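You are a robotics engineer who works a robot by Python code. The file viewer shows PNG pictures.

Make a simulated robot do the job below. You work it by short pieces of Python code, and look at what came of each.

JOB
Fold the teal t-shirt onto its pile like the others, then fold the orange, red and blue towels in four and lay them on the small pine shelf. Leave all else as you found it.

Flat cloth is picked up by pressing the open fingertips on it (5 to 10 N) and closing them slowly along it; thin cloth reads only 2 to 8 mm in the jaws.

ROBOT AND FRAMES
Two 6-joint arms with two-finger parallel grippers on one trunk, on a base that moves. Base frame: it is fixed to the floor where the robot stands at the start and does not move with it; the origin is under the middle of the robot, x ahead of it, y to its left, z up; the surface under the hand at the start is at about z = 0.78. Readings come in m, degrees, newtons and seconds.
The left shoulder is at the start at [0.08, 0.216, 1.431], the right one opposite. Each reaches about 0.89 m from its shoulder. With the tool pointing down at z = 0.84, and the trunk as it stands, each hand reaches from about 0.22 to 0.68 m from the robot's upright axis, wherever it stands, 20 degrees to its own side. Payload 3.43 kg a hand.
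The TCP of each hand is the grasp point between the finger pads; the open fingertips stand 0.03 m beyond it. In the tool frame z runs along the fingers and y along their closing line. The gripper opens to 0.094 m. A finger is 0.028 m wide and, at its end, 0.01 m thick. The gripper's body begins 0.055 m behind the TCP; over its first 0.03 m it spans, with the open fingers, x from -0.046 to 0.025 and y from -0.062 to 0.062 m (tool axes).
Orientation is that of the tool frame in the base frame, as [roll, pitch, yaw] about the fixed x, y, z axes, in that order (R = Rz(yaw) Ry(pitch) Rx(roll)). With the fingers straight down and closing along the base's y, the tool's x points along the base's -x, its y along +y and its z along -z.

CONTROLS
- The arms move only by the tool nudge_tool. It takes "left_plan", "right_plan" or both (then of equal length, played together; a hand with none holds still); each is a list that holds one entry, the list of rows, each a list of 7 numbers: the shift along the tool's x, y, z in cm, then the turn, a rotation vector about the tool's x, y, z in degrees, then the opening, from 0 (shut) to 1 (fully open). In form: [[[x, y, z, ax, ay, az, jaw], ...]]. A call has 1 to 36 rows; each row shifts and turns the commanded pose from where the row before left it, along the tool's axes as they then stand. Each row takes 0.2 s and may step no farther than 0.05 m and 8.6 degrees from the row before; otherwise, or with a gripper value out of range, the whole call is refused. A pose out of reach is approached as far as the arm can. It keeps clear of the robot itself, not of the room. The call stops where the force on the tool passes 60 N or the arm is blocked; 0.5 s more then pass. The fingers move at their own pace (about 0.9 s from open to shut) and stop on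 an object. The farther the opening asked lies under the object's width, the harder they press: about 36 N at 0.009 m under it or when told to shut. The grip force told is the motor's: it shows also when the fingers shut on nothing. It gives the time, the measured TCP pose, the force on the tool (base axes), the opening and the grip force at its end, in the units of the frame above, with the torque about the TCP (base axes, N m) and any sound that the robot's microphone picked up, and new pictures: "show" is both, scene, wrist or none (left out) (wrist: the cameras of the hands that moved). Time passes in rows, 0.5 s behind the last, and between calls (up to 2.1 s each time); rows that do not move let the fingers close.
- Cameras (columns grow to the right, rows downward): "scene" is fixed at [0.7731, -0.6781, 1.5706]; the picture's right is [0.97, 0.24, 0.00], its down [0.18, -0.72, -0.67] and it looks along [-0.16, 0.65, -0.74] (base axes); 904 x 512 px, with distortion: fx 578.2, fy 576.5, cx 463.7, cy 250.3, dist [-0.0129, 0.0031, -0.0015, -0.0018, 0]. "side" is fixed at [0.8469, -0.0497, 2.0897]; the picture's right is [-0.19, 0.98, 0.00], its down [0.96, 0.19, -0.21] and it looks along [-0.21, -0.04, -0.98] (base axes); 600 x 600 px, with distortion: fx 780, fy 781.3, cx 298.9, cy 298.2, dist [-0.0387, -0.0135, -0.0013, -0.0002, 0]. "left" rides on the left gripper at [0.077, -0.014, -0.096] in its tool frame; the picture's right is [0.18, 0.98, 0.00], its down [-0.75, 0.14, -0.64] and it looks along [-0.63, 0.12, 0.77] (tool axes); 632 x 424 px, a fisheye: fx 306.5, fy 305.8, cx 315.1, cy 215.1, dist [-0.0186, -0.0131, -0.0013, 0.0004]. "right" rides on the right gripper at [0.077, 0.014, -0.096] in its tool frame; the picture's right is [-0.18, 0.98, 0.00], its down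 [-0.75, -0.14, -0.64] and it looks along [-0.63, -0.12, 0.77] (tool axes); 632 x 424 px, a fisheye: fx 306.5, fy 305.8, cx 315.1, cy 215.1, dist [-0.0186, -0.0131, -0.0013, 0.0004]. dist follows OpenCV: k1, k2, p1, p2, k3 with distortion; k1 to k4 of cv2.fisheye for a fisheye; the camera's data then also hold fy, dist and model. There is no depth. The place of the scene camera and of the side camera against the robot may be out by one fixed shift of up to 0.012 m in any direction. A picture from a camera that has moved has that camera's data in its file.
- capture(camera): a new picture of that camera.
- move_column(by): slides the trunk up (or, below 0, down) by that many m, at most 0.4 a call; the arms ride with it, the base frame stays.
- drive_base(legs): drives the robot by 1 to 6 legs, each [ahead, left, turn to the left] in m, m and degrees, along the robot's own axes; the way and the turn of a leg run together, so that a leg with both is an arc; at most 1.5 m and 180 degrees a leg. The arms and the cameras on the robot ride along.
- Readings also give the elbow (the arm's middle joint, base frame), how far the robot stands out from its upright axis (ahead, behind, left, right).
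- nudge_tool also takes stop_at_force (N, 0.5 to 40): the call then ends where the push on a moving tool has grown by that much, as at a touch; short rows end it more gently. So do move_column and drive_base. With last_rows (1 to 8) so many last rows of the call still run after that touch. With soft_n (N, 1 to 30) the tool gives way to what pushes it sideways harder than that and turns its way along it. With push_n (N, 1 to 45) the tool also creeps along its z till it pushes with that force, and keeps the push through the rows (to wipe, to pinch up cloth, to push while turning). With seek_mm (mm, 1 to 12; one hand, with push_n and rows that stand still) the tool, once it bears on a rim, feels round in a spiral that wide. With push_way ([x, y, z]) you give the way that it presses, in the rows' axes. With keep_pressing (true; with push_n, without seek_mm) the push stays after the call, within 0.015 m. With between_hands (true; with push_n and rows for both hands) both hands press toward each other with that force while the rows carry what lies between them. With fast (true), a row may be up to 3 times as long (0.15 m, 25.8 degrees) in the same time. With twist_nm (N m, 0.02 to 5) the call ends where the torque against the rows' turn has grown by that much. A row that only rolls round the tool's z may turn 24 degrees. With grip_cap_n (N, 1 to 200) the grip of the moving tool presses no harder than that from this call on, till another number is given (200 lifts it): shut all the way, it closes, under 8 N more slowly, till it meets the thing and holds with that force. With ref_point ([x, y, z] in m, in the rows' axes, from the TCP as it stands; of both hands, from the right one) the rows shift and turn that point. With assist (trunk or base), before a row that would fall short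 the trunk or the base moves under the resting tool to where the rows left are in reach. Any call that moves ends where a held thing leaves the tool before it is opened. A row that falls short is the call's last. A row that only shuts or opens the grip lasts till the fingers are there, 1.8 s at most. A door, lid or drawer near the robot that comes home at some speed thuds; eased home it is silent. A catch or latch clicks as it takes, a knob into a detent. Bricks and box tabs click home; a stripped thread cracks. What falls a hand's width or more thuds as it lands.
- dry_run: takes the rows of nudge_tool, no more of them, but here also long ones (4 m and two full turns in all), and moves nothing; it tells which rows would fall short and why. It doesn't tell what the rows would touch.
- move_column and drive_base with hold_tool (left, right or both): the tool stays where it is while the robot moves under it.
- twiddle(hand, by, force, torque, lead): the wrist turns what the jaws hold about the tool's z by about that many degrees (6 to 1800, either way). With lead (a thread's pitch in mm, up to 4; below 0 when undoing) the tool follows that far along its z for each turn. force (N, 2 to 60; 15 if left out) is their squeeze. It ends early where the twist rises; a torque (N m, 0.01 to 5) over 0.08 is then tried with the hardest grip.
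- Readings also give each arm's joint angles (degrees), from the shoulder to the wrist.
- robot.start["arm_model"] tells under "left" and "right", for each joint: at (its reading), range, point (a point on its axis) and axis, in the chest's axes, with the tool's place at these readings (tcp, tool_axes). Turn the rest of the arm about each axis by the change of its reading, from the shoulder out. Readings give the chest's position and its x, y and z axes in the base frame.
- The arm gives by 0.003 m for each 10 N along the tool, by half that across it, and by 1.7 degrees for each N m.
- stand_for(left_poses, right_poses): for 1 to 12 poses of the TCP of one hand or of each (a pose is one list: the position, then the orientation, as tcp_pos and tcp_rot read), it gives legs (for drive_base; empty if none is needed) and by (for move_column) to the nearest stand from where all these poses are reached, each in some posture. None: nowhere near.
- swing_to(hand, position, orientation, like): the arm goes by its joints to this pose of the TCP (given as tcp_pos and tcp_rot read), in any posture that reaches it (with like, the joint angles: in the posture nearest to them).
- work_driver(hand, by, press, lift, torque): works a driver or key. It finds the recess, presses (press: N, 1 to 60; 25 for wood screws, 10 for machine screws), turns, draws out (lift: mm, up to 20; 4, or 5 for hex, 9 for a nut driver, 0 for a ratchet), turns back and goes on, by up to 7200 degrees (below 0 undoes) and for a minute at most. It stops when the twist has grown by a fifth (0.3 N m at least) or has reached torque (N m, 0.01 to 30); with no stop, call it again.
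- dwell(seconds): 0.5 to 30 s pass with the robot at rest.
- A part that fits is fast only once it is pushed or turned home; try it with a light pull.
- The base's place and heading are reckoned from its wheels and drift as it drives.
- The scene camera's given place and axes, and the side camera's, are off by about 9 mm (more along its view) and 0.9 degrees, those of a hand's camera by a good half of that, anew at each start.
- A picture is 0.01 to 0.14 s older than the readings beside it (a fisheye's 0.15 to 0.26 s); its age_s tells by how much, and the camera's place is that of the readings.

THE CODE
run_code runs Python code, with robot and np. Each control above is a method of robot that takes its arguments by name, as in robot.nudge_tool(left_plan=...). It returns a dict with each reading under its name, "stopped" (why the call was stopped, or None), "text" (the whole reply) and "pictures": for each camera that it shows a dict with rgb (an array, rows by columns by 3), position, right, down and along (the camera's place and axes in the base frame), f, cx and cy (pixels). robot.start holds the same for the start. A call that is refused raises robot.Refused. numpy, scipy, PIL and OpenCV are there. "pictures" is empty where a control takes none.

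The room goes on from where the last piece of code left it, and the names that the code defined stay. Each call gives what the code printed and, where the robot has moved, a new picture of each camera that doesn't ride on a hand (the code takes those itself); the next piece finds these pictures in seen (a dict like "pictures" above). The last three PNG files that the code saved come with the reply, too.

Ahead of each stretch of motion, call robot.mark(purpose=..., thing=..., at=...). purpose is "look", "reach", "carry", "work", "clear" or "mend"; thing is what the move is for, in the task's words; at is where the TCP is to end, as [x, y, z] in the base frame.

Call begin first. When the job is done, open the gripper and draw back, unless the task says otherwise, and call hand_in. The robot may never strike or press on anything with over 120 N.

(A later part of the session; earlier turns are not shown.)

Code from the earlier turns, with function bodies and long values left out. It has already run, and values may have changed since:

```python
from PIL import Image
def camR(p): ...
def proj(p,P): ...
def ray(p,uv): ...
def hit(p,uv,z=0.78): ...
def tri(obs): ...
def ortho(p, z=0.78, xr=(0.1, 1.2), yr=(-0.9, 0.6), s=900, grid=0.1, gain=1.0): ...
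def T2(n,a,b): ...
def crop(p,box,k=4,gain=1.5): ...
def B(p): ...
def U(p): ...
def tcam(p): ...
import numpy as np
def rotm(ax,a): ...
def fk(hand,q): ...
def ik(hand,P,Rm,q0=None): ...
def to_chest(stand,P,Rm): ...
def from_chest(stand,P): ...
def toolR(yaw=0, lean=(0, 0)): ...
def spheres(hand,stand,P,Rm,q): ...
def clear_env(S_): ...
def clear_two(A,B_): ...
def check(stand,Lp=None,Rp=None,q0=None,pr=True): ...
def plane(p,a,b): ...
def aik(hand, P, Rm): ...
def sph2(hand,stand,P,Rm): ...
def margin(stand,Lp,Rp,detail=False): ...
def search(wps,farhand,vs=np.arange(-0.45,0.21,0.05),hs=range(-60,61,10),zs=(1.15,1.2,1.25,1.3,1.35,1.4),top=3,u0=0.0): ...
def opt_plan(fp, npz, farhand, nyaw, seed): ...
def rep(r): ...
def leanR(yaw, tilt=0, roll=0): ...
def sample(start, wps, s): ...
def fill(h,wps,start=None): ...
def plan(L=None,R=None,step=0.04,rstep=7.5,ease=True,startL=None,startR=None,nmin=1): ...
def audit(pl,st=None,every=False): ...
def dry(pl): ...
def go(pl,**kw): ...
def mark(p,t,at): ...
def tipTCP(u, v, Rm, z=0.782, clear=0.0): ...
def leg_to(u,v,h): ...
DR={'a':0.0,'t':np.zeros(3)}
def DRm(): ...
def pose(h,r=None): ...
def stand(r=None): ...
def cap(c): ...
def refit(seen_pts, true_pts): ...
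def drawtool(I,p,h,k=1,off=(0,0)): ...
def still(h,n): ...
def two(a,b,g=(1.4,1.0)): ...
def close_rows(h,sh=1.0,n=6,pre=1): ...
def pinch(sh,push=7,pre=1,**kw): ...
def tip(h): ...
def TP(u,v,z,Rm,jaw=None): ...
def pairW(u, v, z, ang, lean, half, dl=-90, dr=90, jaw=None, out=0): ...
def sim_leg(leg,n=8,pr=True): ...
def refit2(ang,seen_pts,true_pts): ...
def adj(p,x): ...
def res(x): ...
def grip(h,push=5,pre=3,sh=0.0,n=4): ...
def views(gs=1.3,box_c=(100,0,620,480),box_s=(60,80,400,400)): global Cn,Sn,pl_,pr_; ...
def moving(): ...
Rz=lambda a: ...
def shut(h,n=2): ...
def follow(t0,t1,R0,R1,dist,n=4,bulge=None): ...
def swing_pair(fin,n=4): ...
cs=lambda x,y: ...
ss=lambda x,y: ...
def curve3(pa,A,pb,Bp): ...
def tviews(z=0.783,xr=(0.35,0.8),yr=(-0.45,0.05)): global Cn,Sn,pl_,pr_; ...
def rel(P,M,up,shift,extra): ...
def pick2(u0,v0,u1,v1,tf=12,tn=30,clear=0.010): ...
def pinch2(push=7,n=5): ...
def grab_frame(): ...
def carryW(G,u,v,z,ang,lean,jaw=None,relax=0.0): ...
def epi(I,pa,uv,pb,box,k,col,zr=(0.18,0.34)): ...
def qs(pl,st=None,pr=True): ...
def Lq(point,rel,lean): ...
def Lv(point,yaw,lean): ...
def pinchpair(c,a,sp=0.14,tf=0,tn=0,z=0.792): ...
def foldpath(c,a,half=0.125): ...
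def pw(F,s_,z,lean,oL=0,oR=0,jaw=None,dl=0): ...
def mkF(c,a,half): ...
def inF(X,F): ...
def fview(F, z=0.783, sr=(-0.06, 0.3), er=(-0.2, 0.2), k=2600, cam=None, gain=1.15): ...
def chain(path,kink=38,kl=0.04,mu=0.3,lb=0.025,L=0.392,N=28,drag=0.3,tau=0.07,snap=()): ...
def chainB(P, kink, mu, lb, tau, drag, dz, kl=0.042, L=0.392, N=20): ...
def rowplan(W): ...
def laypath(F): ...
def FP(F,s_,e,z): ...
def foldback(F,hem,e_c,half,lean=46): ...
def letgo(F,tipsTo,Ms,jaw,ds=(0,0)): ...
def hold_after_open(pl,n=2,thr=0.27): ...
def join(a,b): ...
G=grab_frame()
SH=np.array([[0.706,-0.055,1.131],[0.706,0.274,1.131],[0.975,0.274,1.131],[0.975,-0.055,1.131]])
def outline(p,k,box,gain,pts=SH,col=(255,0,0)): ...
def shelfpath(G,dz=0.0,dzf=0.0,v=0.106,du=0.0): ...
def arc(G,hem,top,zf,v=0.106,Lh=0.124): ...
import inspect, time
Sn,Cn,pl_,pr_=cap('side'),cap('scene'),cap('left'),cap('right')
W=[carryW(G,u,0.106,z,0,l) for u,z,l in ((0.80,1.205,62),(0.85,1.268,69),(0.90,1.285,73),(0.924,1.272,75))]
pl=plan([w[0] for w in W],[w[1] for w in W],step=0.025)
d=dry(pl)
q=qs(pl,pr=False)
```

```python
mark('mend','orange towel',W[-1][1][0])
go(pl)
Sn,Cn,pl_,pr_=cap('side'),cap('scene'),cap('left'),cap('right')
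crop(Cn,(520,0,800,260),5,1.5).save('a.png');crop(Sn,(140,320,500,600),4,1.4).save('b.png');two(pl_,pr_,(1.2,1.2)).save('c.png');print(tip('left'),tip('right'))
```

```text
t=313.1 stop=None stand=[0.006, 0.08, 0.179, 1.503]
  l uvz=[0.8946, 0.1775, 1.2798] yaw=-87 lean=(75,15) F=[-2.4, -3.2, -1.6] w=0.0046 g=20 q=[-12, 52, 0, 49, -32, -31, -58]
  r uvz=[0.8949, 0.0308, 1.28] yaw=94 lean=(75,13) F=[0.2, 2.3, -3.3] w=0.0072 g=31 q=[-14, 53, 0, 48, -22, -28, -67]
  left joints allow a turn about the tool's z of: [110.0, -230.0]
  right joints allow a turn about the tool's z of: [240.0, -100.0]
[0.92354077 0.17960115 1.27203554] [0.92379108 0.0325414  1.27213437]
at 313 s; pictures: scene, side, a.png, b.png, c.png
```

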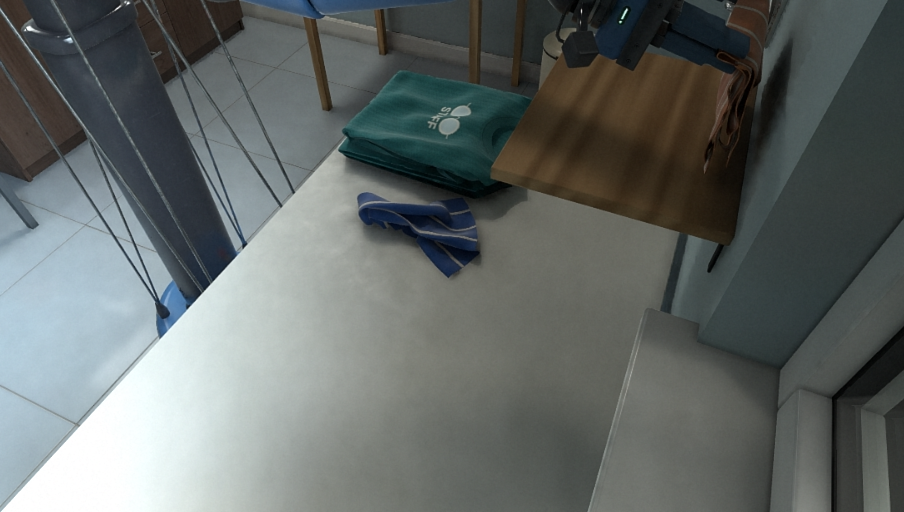

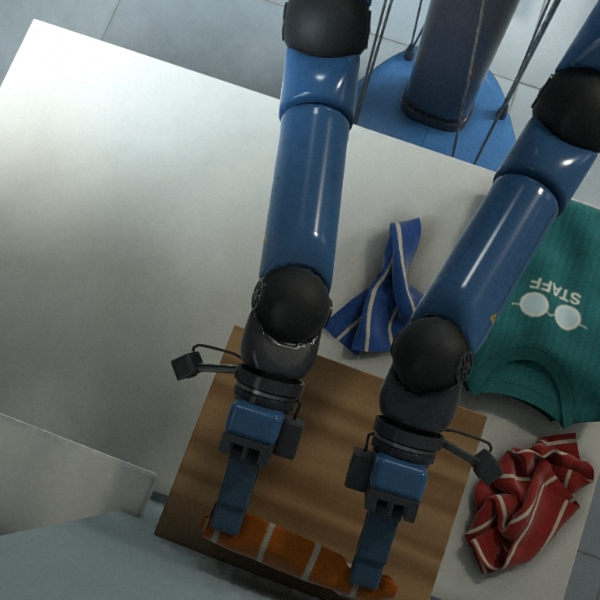

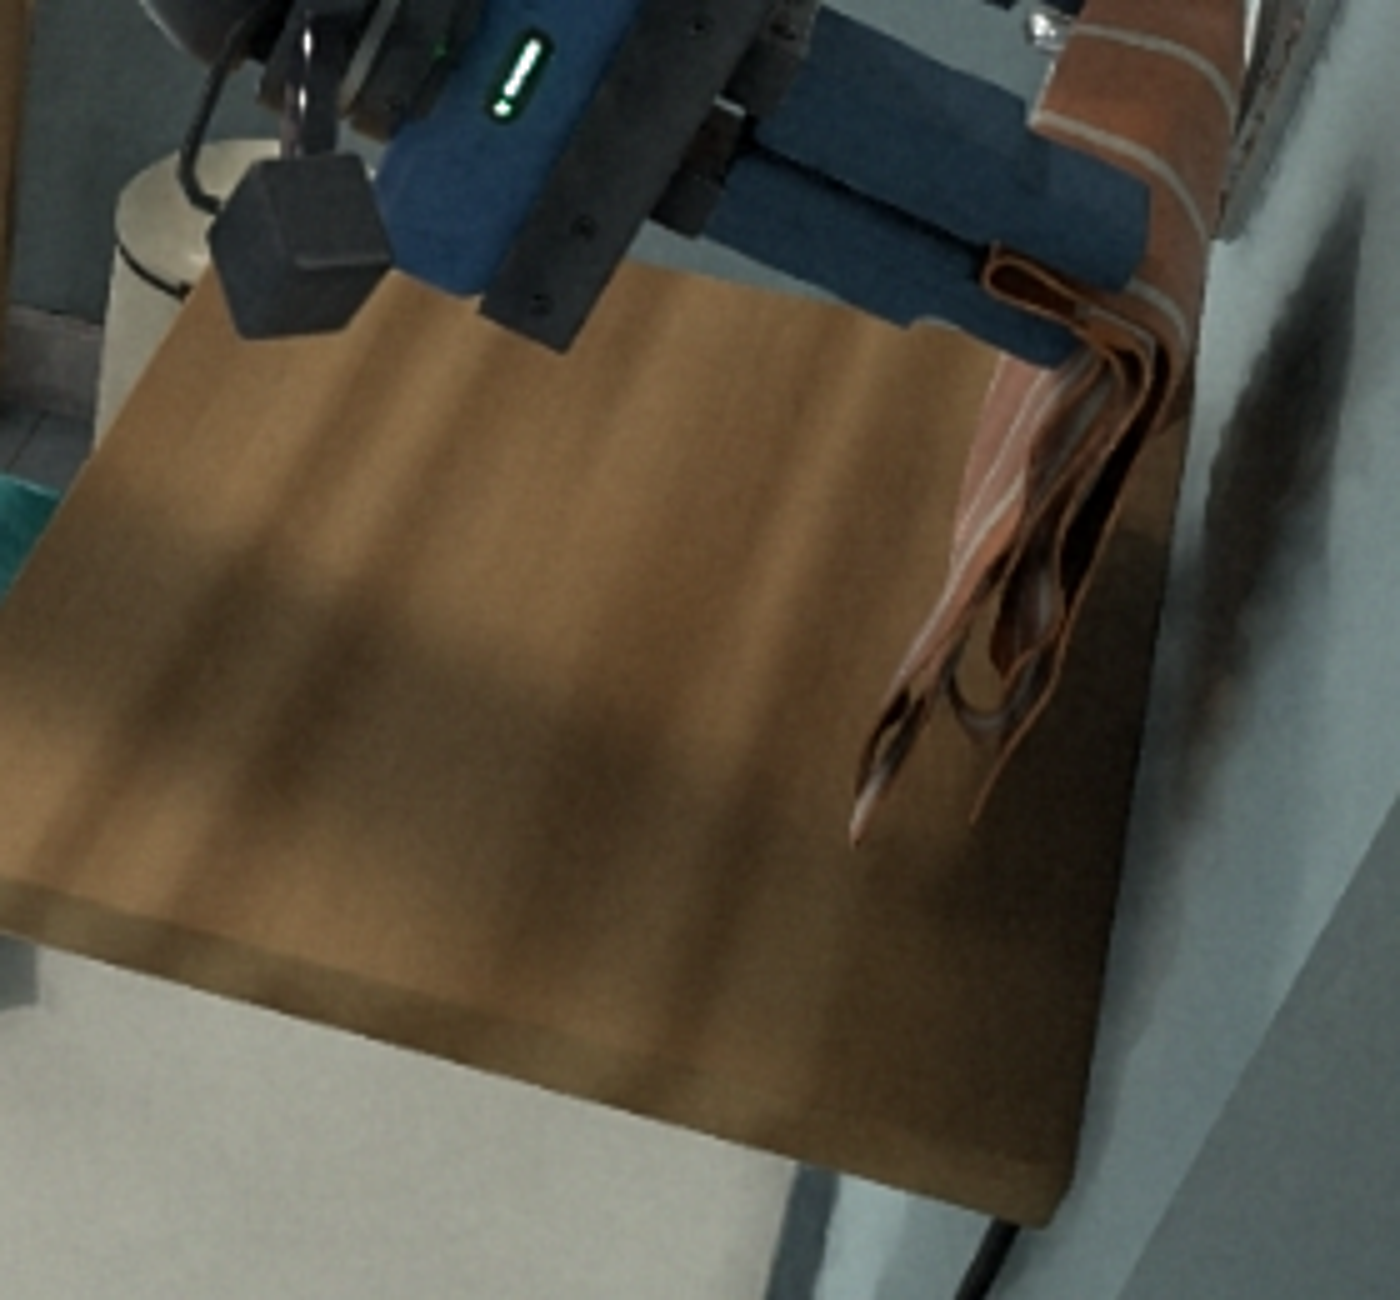

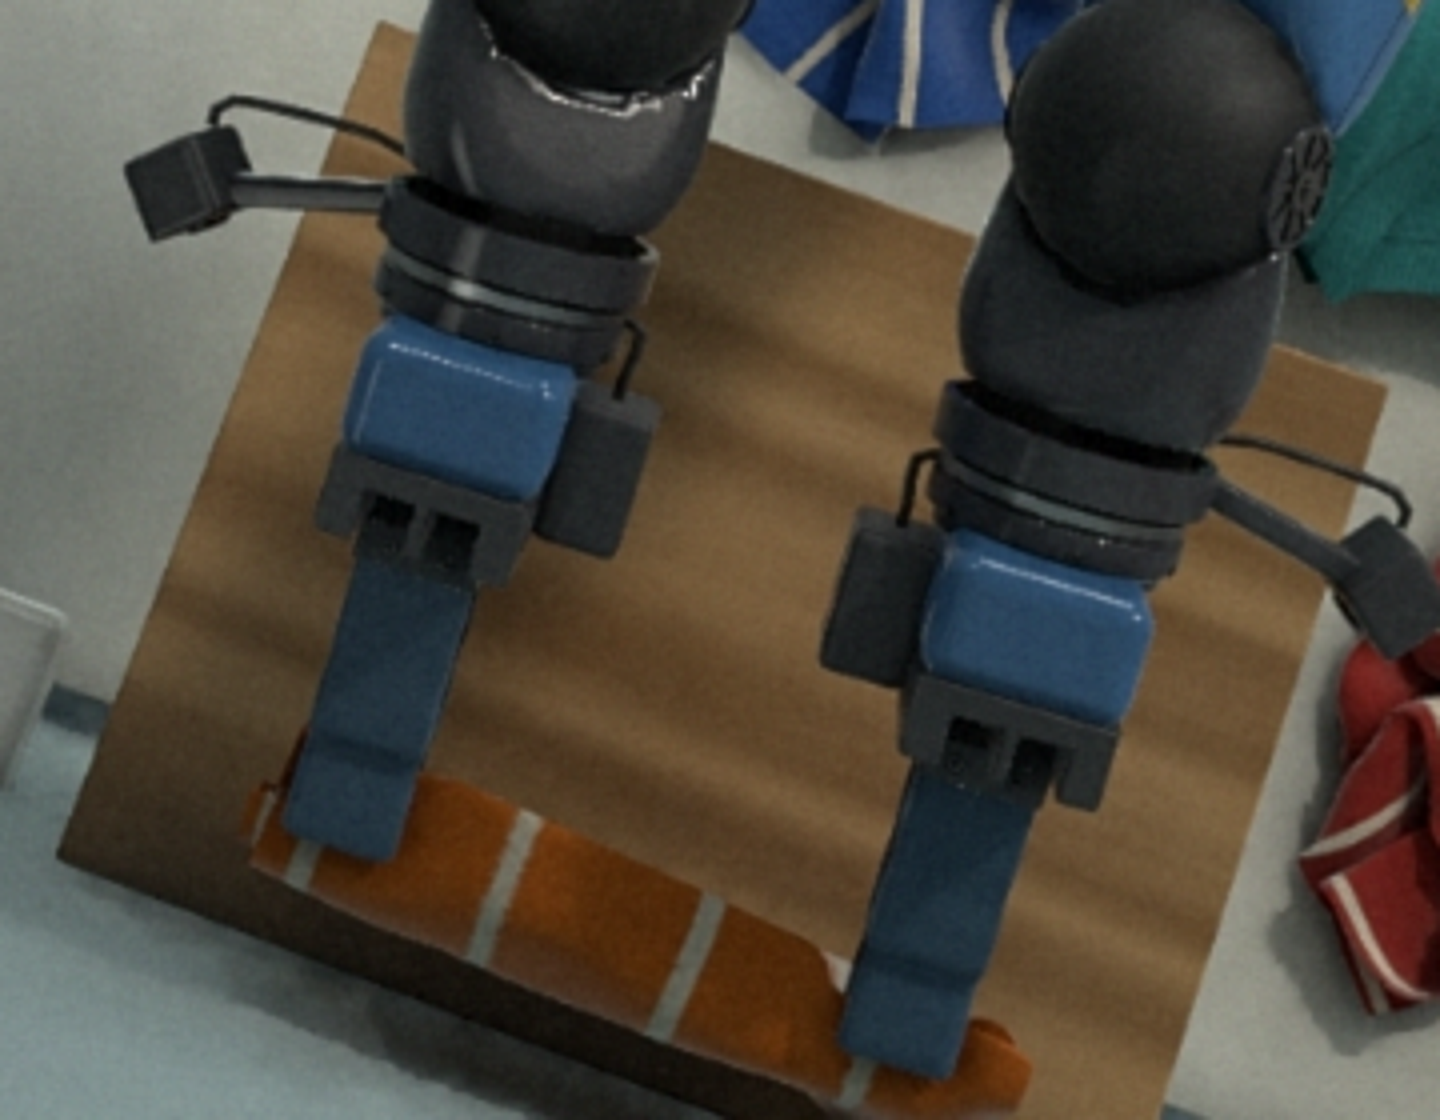

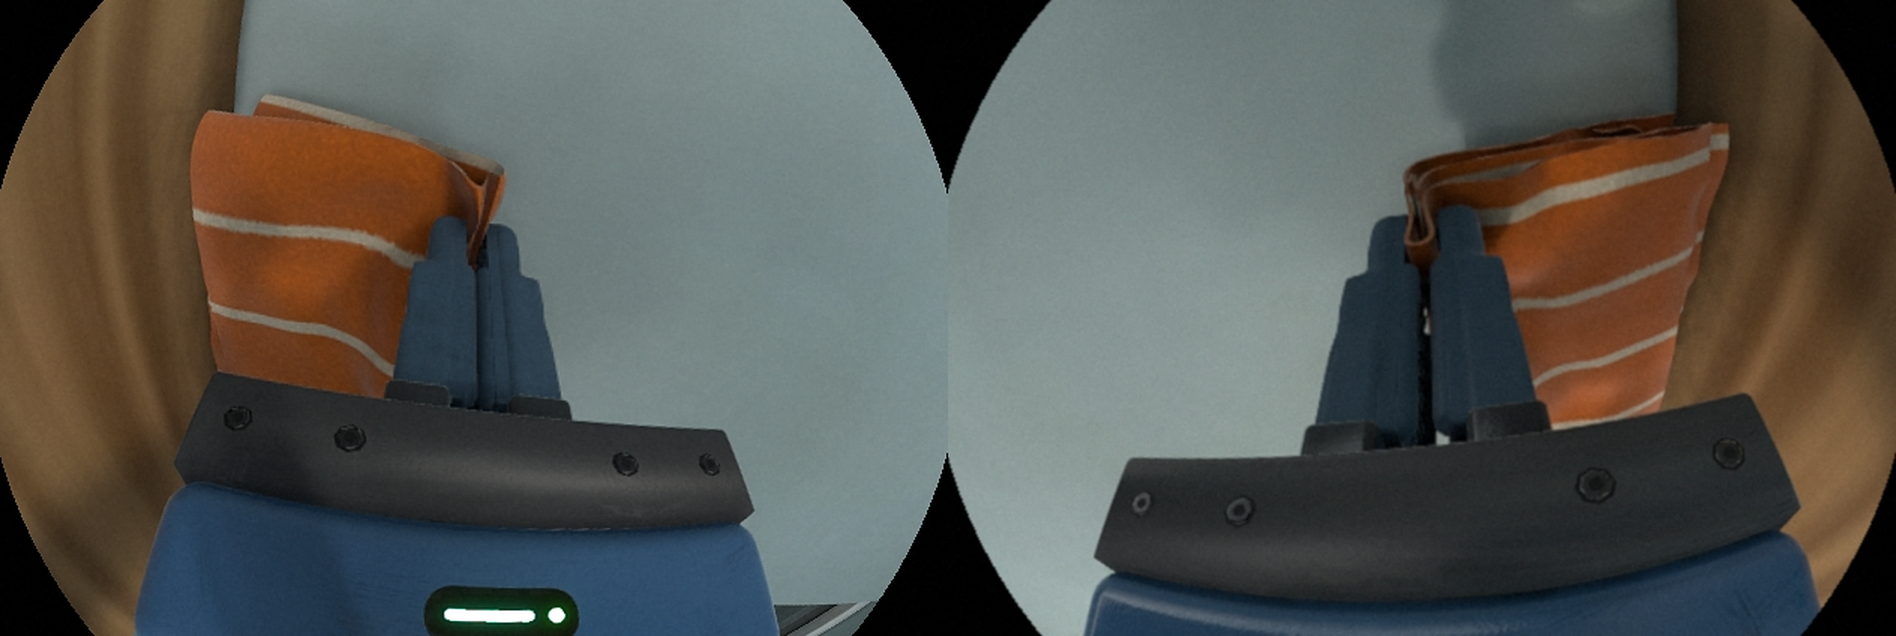

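```python
Sn,Cn,pl_,pr_=cap('side'),cap('scene'),cap('left'),cap('right')
crop(Cn,(640,0,800,220),6,1.7).save('a.png');crop(pr_,(280,40,560,320),4,1.4).save('b.png');crop(pl_,(80,30,380,300),4,1.4).save('c.png')
```

```text
at 315 s; pictures: a.png, b.png, c.png
```

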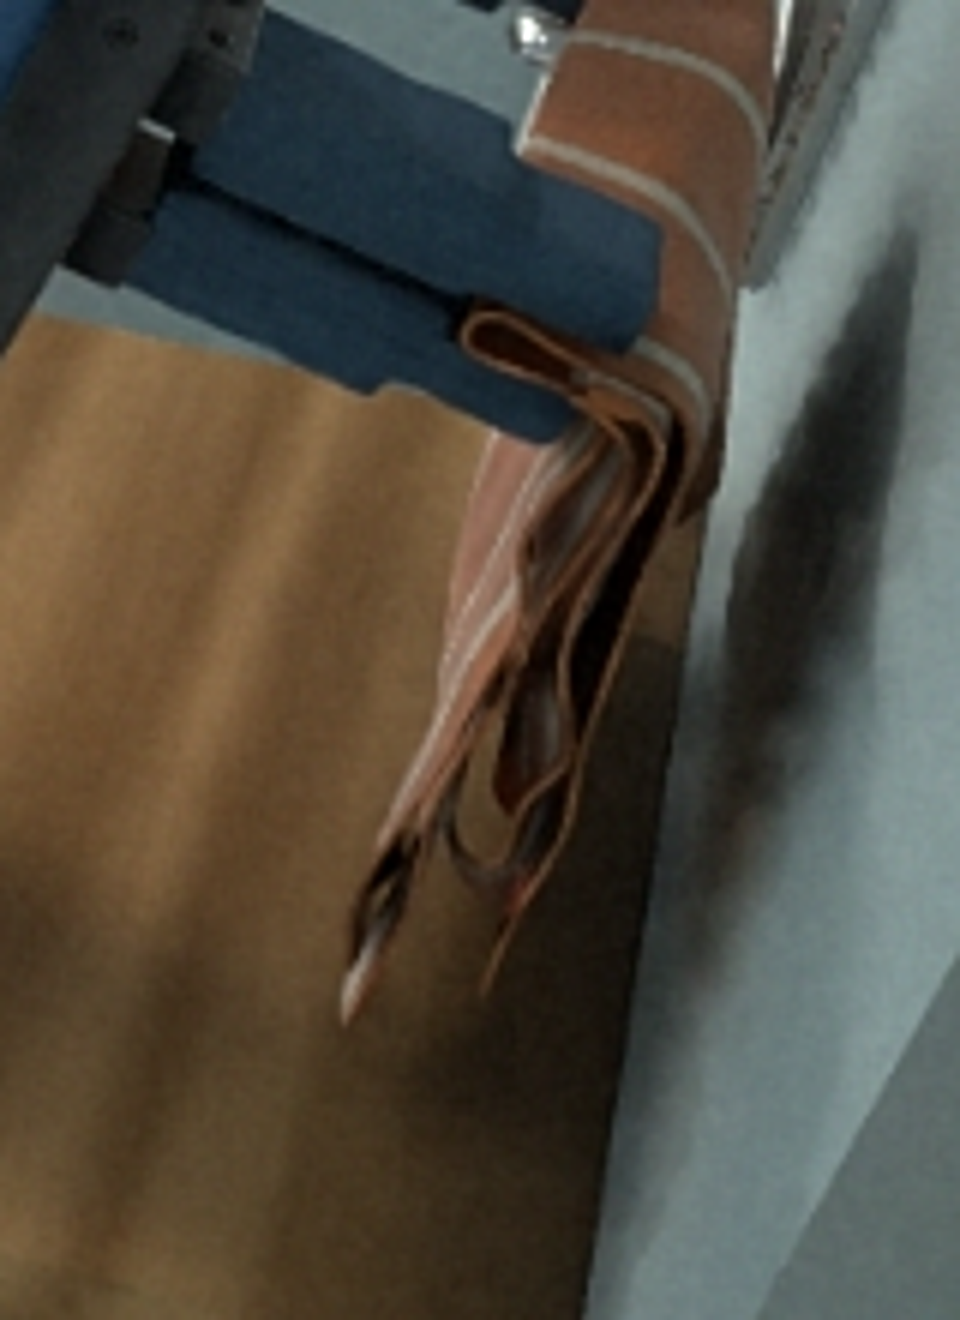

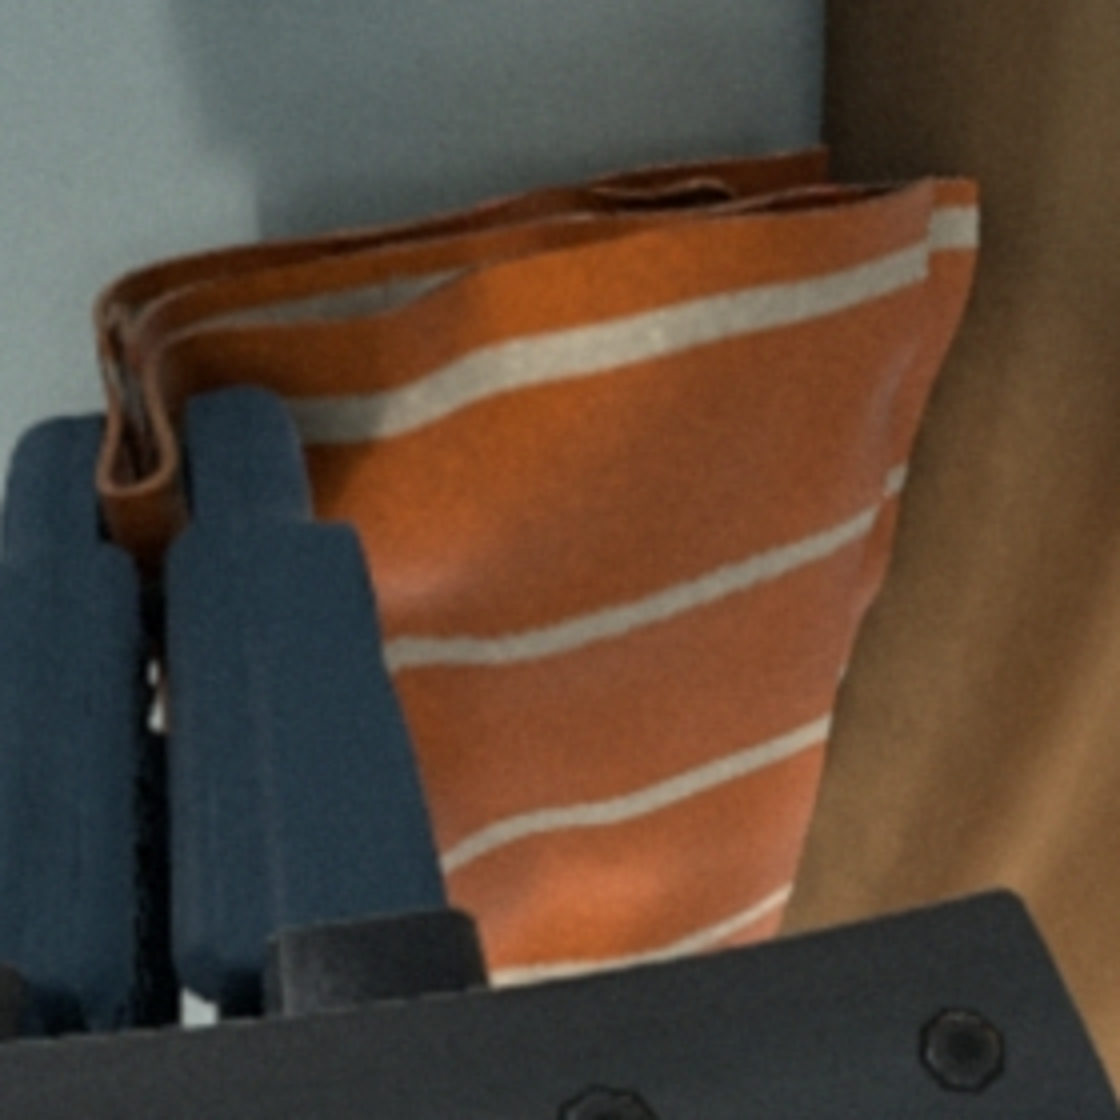

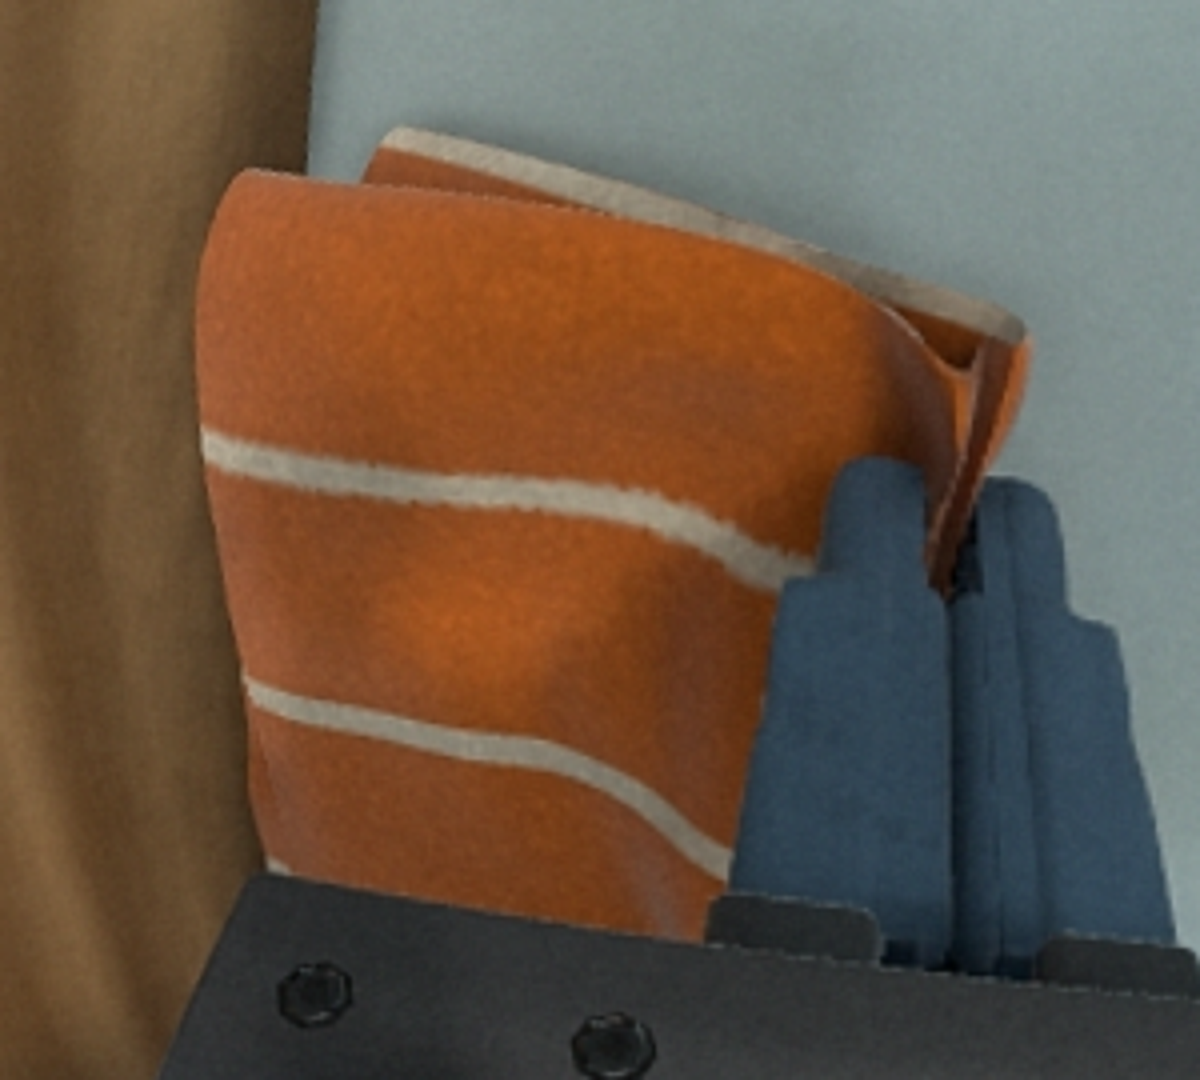

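```python
print(tri([(Cn,(697.2,169.5)),(pr_,(523.5,85))]));print(tri([(Cn,(698.5,160)),(pr_,(512.5,84.5))]));print(tri([(Cn,(721,165)),(pr_,(486,77))]))
for p,uv,vv in((pl_,(80+240/4,30+175/4),0.21),(pl_,(80+392/4,30+128/4),0.21),(pl_,(80+203/4,30+445/4),0.165),(pl_,(80+245/4,30+685/4),0.115),(pr_,(280+880/4,40+515/4),0.065),(pr_,(280+828/4,40+725/4),0.115),(pr_,(280+790/4,40+893/4),0.165)):
    r_=ray(p,uv);o=np.array(p['position']);print((o+r_*(vv-o[1])/r_[1]).round(3), hit(p,uv,1.152).round(3))
```

```text
(array([0.91699992, 0.00735182, 1.14672489]), [0.006204799852488338, 0.006204700434783969])
(array([0.91467318, 0.00526684, 1.16055425]), [0.006225122530293625, 0.006225024788823217])
(array([0.9391383 , 0.01005288, 1.15777524]), [0.005958242535857775, 0.005958172371949574])
[0.93  0.21  1.154] [0.932 0.209 1.152]
[0.975 0.21  1.149] [0.972 0.211 1.152]
[0.926 0.165 1.148] [0.922 0.167 1.152]
[0.93  0.115 1.148] [0.926 0.119 1.152]
[0.915 0.065 1.15 ] [0.913 0.063 1.152]
[0.915 0.115 1.149] [0.912 0.111 1.152]
[0.911 0.165 1.147] [0.907 0.158 1.152]
at 315 s; pictures: none, as the robot has not moved
```

```python
def dragpath(G,top=1.131,zf=1.151,v=0.106,du=0.0):
    return [carryW(G,u+du,v,max(top+h,zf),0,l) for u,h,l in ((0.921,0.124,75),(0.905,0.115,74),(0.865,0.104,72),(0.828,0.080,68),(0.793,0.050,62),(0.770,0.027,57),(0.758,0.020,56))]
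W=dragpath(G)
pl=plan([w[0] for w in W],[w[1] for w in W],step=0.019)
d=dry(pl);audit(pl);assert 'every row' in d['text']
mark('carry','orange towel',W[-1][1][0])
go(pl)
Sn,Cn,pl_,pr_=cap('side'),cap('scene'),cap('left'),cap('right')
crop(Cn,(470,0,780,260),5,1.6).save('a.png');ortho(Sn,z=1.136,xr=(0.68,1.0),yr=(-0.08,0.30),s=3000,grid=0.02,gain=1.5).save('b.png');two(pl_,pr_,(1.2,1.2)).save('c.png');print(tip('left'),tip('right'))
```

```text
DRY every row is in reach
rows 13 tightest [((0.027, 1), 'rightreach'), ((0.03, 11), 'leftshelf'), ((0.031, 1), 'leftreach'), ((0.031, 11), 'rightshelf'), ((0.05, 1), 'two')]
t=318.0 stop=None stand=[0.006, 0.08, 0.179, 1.503]
  l uvz=[0.7336, 0.1772, 1.1677] yaw=-88 lean=(56,6) F=[-0.9, -1.9, -1.5] w=0.0046 g=20 q=[-16, 26, 0, 87, -19, -60, -70]
  r uvz=[0.7338, 0.0313, 1.1681] yaw=92 lean=(56,5) F=[0.8, 2.2, -1.7] w=0.0072 g=32 q=[-18, 27, 0, 86, -14, -58, -73]
  left joints allow a turn about the tool's z of: [100.0, -240.0]
  right joints allow a turn about the tool's z of: [240.0, -100.0]
[0.75842365 0.17909685 1.15097195] [0.75866916 0.03282162 1.1513689 ]
at 318 s; pictures: scene, side, a.png, b.png, c.png
```

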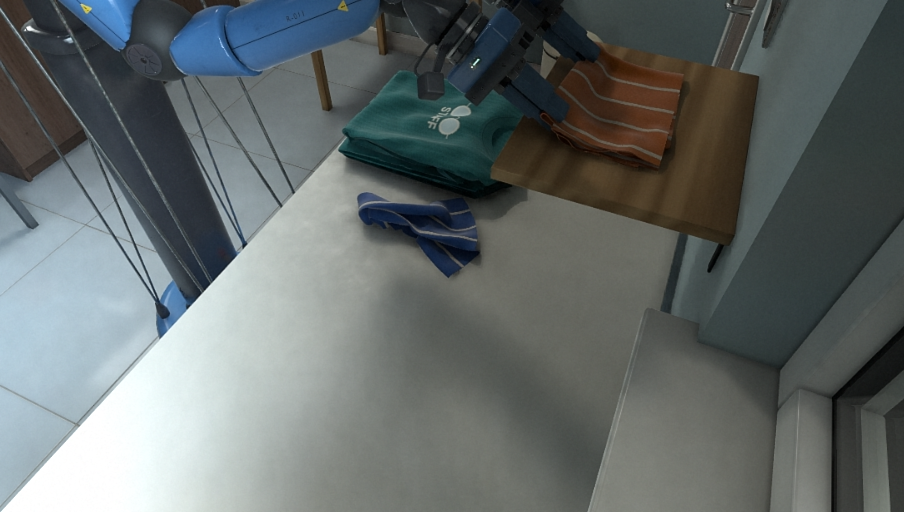

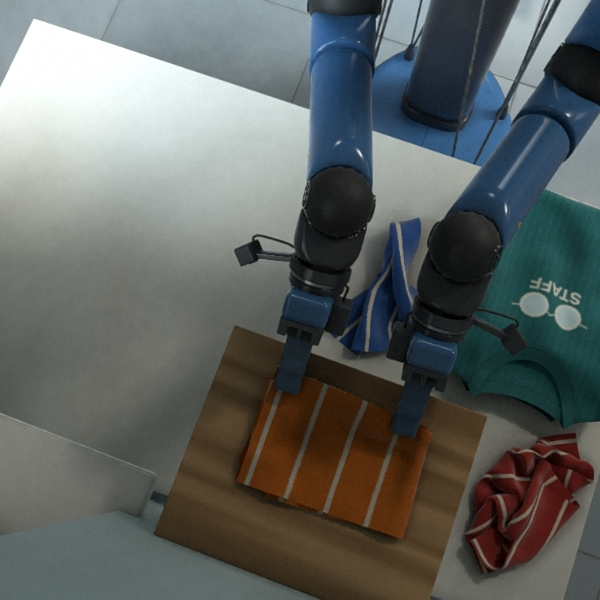

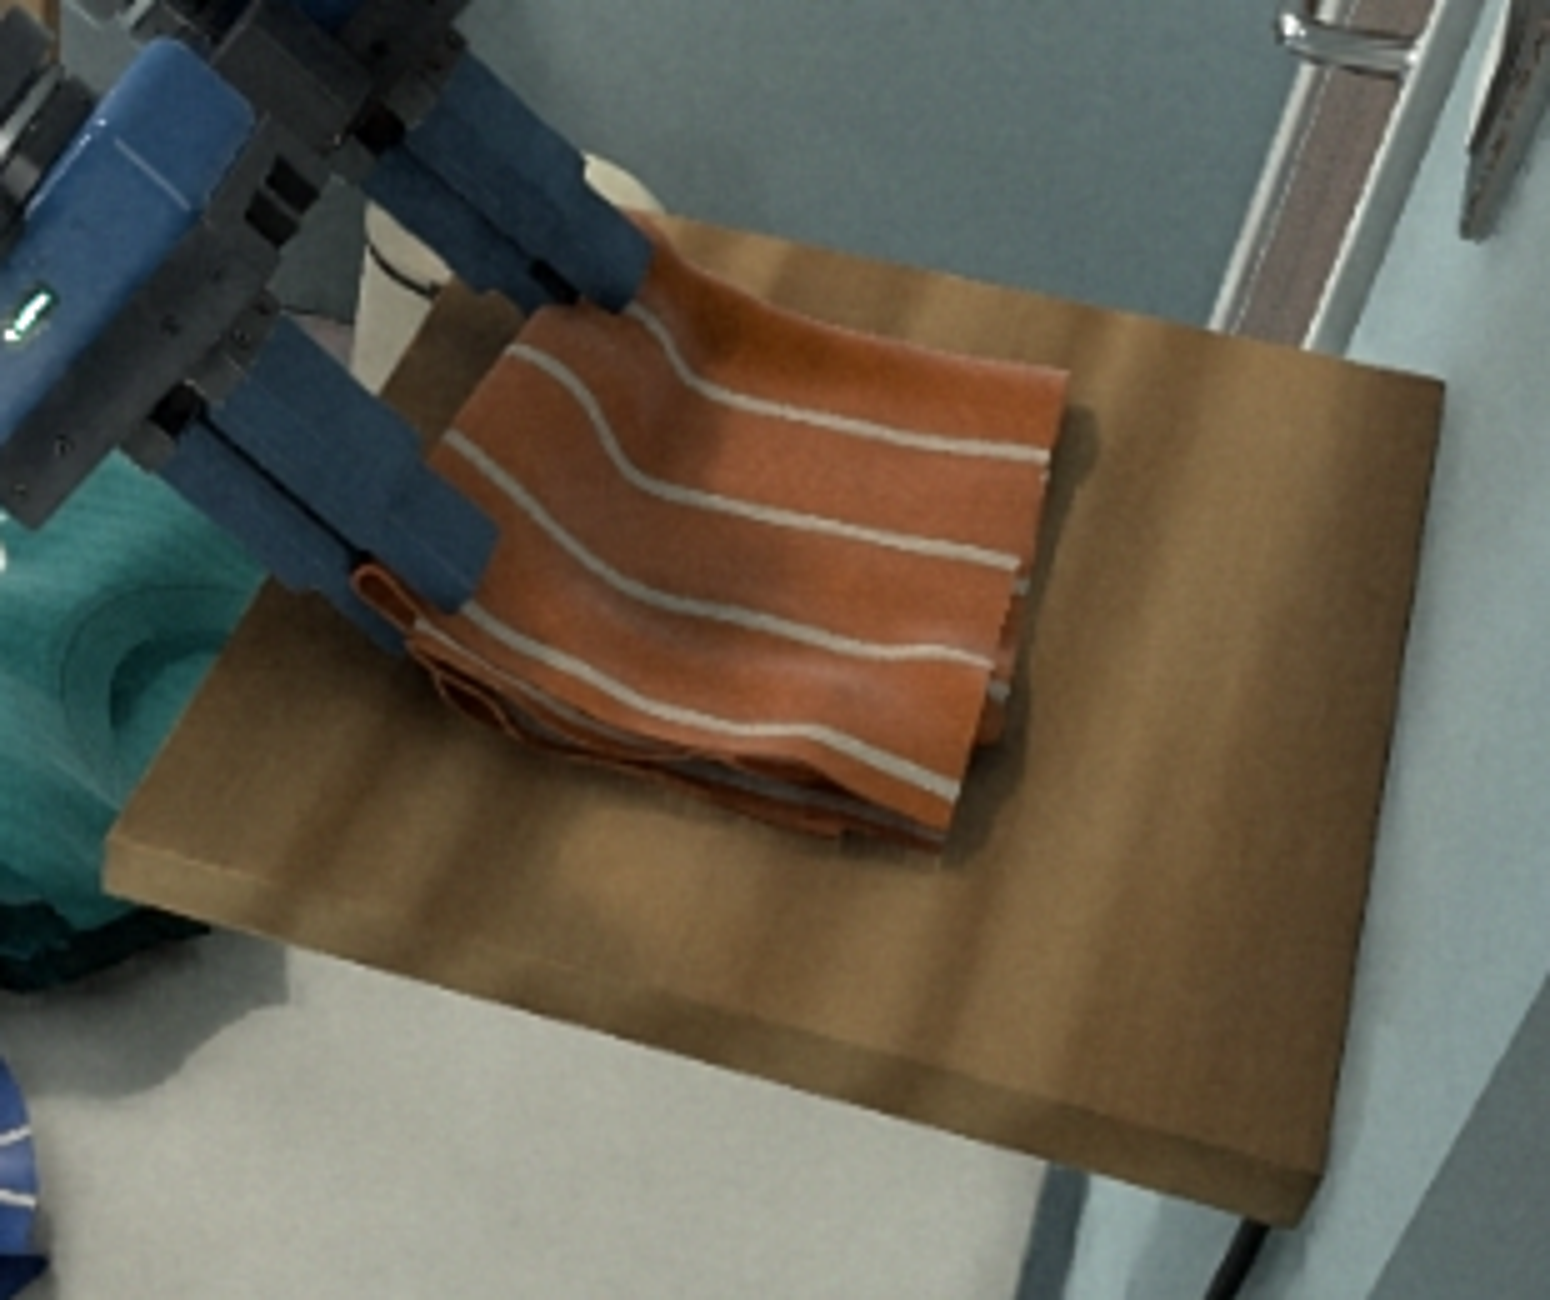

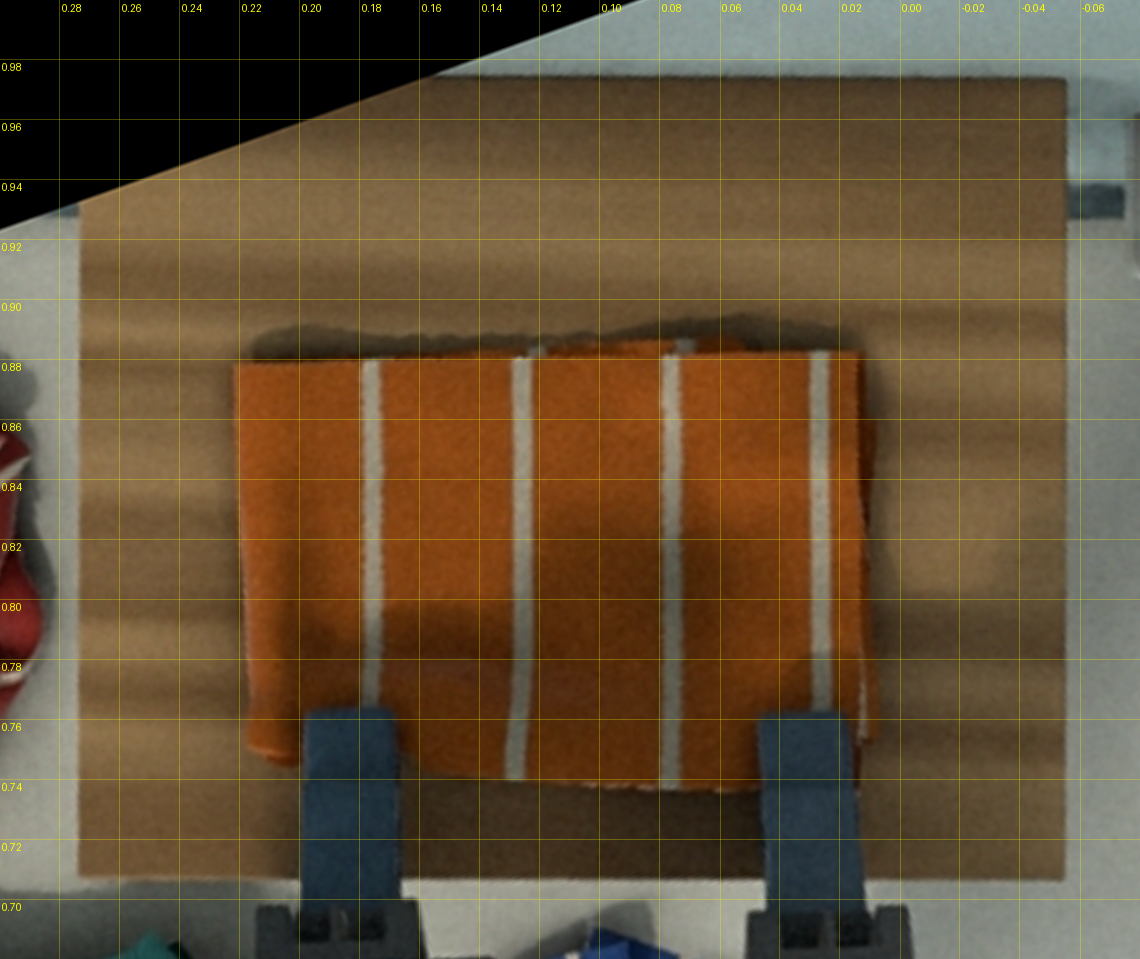

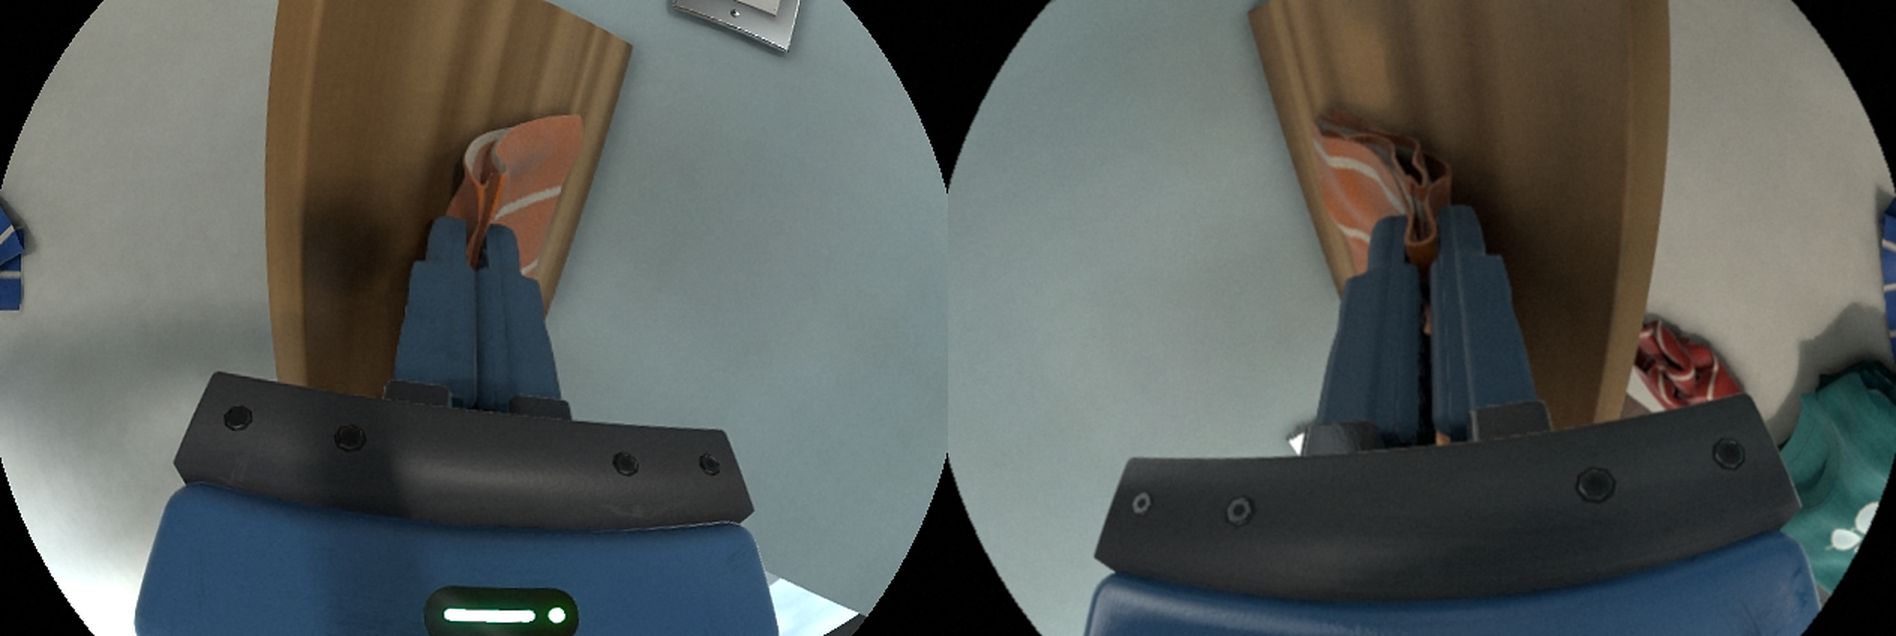

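```python
Sn=cap('side')
ortho(Sn,z=0.79,xr=(0.56,0.94),yr=(0.28,0.60),s=3600,grid=0.02,gain=1.7).save('a.png')
crop(Sn,(440,400,600,590),8,1.8).save('b.png')
ortho(Sn,z=0.785,xr=(0.32,0.70),yr=(-0.02,0.30),s=3400,grid=0.02,gain=1.6).save('c.png')
print(robot.start.keys()); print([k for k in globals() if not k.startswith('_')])
```

```text
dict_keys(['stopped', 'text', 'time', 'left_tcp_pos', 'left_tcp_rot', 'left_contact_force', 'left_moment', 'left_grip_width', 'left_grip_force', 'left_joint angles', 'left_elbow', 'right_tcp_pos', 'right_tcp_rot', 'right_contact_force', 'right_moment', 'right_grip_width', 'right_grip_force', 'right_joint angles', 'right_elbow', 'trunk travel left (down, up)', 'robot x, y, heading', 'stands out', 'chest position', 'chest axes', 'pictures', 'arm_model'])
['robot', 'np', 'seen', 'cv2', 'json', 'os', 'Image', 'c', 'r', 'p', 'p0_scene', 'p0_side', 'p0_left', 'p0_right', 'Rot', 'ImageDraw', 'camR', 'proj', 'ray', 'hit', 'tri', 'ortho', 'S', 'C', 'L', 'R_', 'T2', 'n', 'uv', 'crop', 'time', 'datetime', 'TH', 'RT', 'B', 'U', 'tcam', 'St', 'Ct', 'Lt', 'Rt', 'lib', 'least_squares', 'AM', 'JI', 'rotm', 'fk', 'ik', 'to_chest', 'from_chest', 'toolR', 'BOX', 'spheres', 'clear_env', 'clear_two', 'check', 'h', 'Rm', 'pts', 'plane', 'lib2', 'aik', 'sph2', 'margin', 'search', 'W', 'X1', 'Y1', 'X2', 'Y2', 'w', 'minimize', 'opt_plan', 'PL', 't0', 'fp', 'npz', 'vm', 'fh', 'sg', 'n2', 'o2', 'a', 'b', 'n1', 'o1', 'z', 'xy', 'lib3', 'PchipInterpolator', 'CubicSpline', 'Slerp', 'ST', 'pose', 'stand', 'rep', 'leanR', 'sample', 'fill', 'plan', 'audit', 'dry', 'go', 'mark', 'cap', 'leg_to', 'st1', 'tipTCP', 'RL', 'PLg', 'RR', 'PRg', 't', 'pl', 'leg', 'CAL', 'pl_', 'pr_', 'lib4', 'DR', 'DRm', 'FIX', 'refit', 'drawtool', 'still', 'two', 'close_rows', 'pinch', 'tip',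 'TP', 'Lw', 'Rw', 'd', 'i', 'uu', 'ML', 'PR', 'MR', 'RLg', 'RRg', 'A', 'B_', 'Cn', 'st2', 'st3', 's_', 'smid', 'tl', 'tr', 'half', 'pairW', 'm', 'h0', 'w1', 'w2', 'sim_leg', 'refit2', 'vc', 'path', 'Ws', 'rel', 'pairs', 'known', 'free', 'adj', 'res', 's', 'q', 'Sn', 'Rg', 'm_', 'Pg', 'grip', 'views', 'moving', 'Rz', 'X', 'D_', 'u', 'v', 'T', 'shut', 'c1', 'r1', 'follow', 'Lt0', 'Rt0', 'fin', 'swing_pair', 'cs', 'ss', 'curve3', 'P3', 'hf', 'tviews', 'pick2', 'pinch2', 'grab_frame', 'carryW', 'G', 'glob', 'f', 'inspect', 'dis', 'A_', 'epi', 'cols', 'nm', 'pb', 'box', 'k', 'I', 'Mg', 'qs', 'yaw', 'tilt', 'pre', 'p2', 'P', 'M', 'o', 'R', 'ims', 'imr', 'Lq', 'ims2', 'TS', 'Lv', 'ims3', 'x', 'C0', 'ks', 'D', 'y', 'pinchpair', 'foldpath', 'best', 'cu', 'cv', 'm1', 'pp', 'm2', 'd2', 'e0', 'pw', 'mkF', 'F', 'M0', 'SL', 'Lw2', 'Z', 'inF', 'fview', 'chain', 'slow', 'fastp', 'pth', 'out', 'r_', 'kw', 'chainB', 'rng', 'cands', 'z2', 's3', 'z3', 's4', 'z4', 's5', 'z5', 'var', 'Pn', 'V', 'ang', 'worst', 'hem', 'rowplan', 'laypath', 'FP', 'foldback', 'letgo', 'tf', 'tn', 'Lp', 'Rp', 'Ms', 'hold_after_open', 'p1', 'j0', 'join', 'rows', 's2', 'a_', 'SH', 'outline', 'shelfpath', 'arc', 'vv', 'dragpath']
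at 319 s; pictures: a.png, b.png, c.png
```

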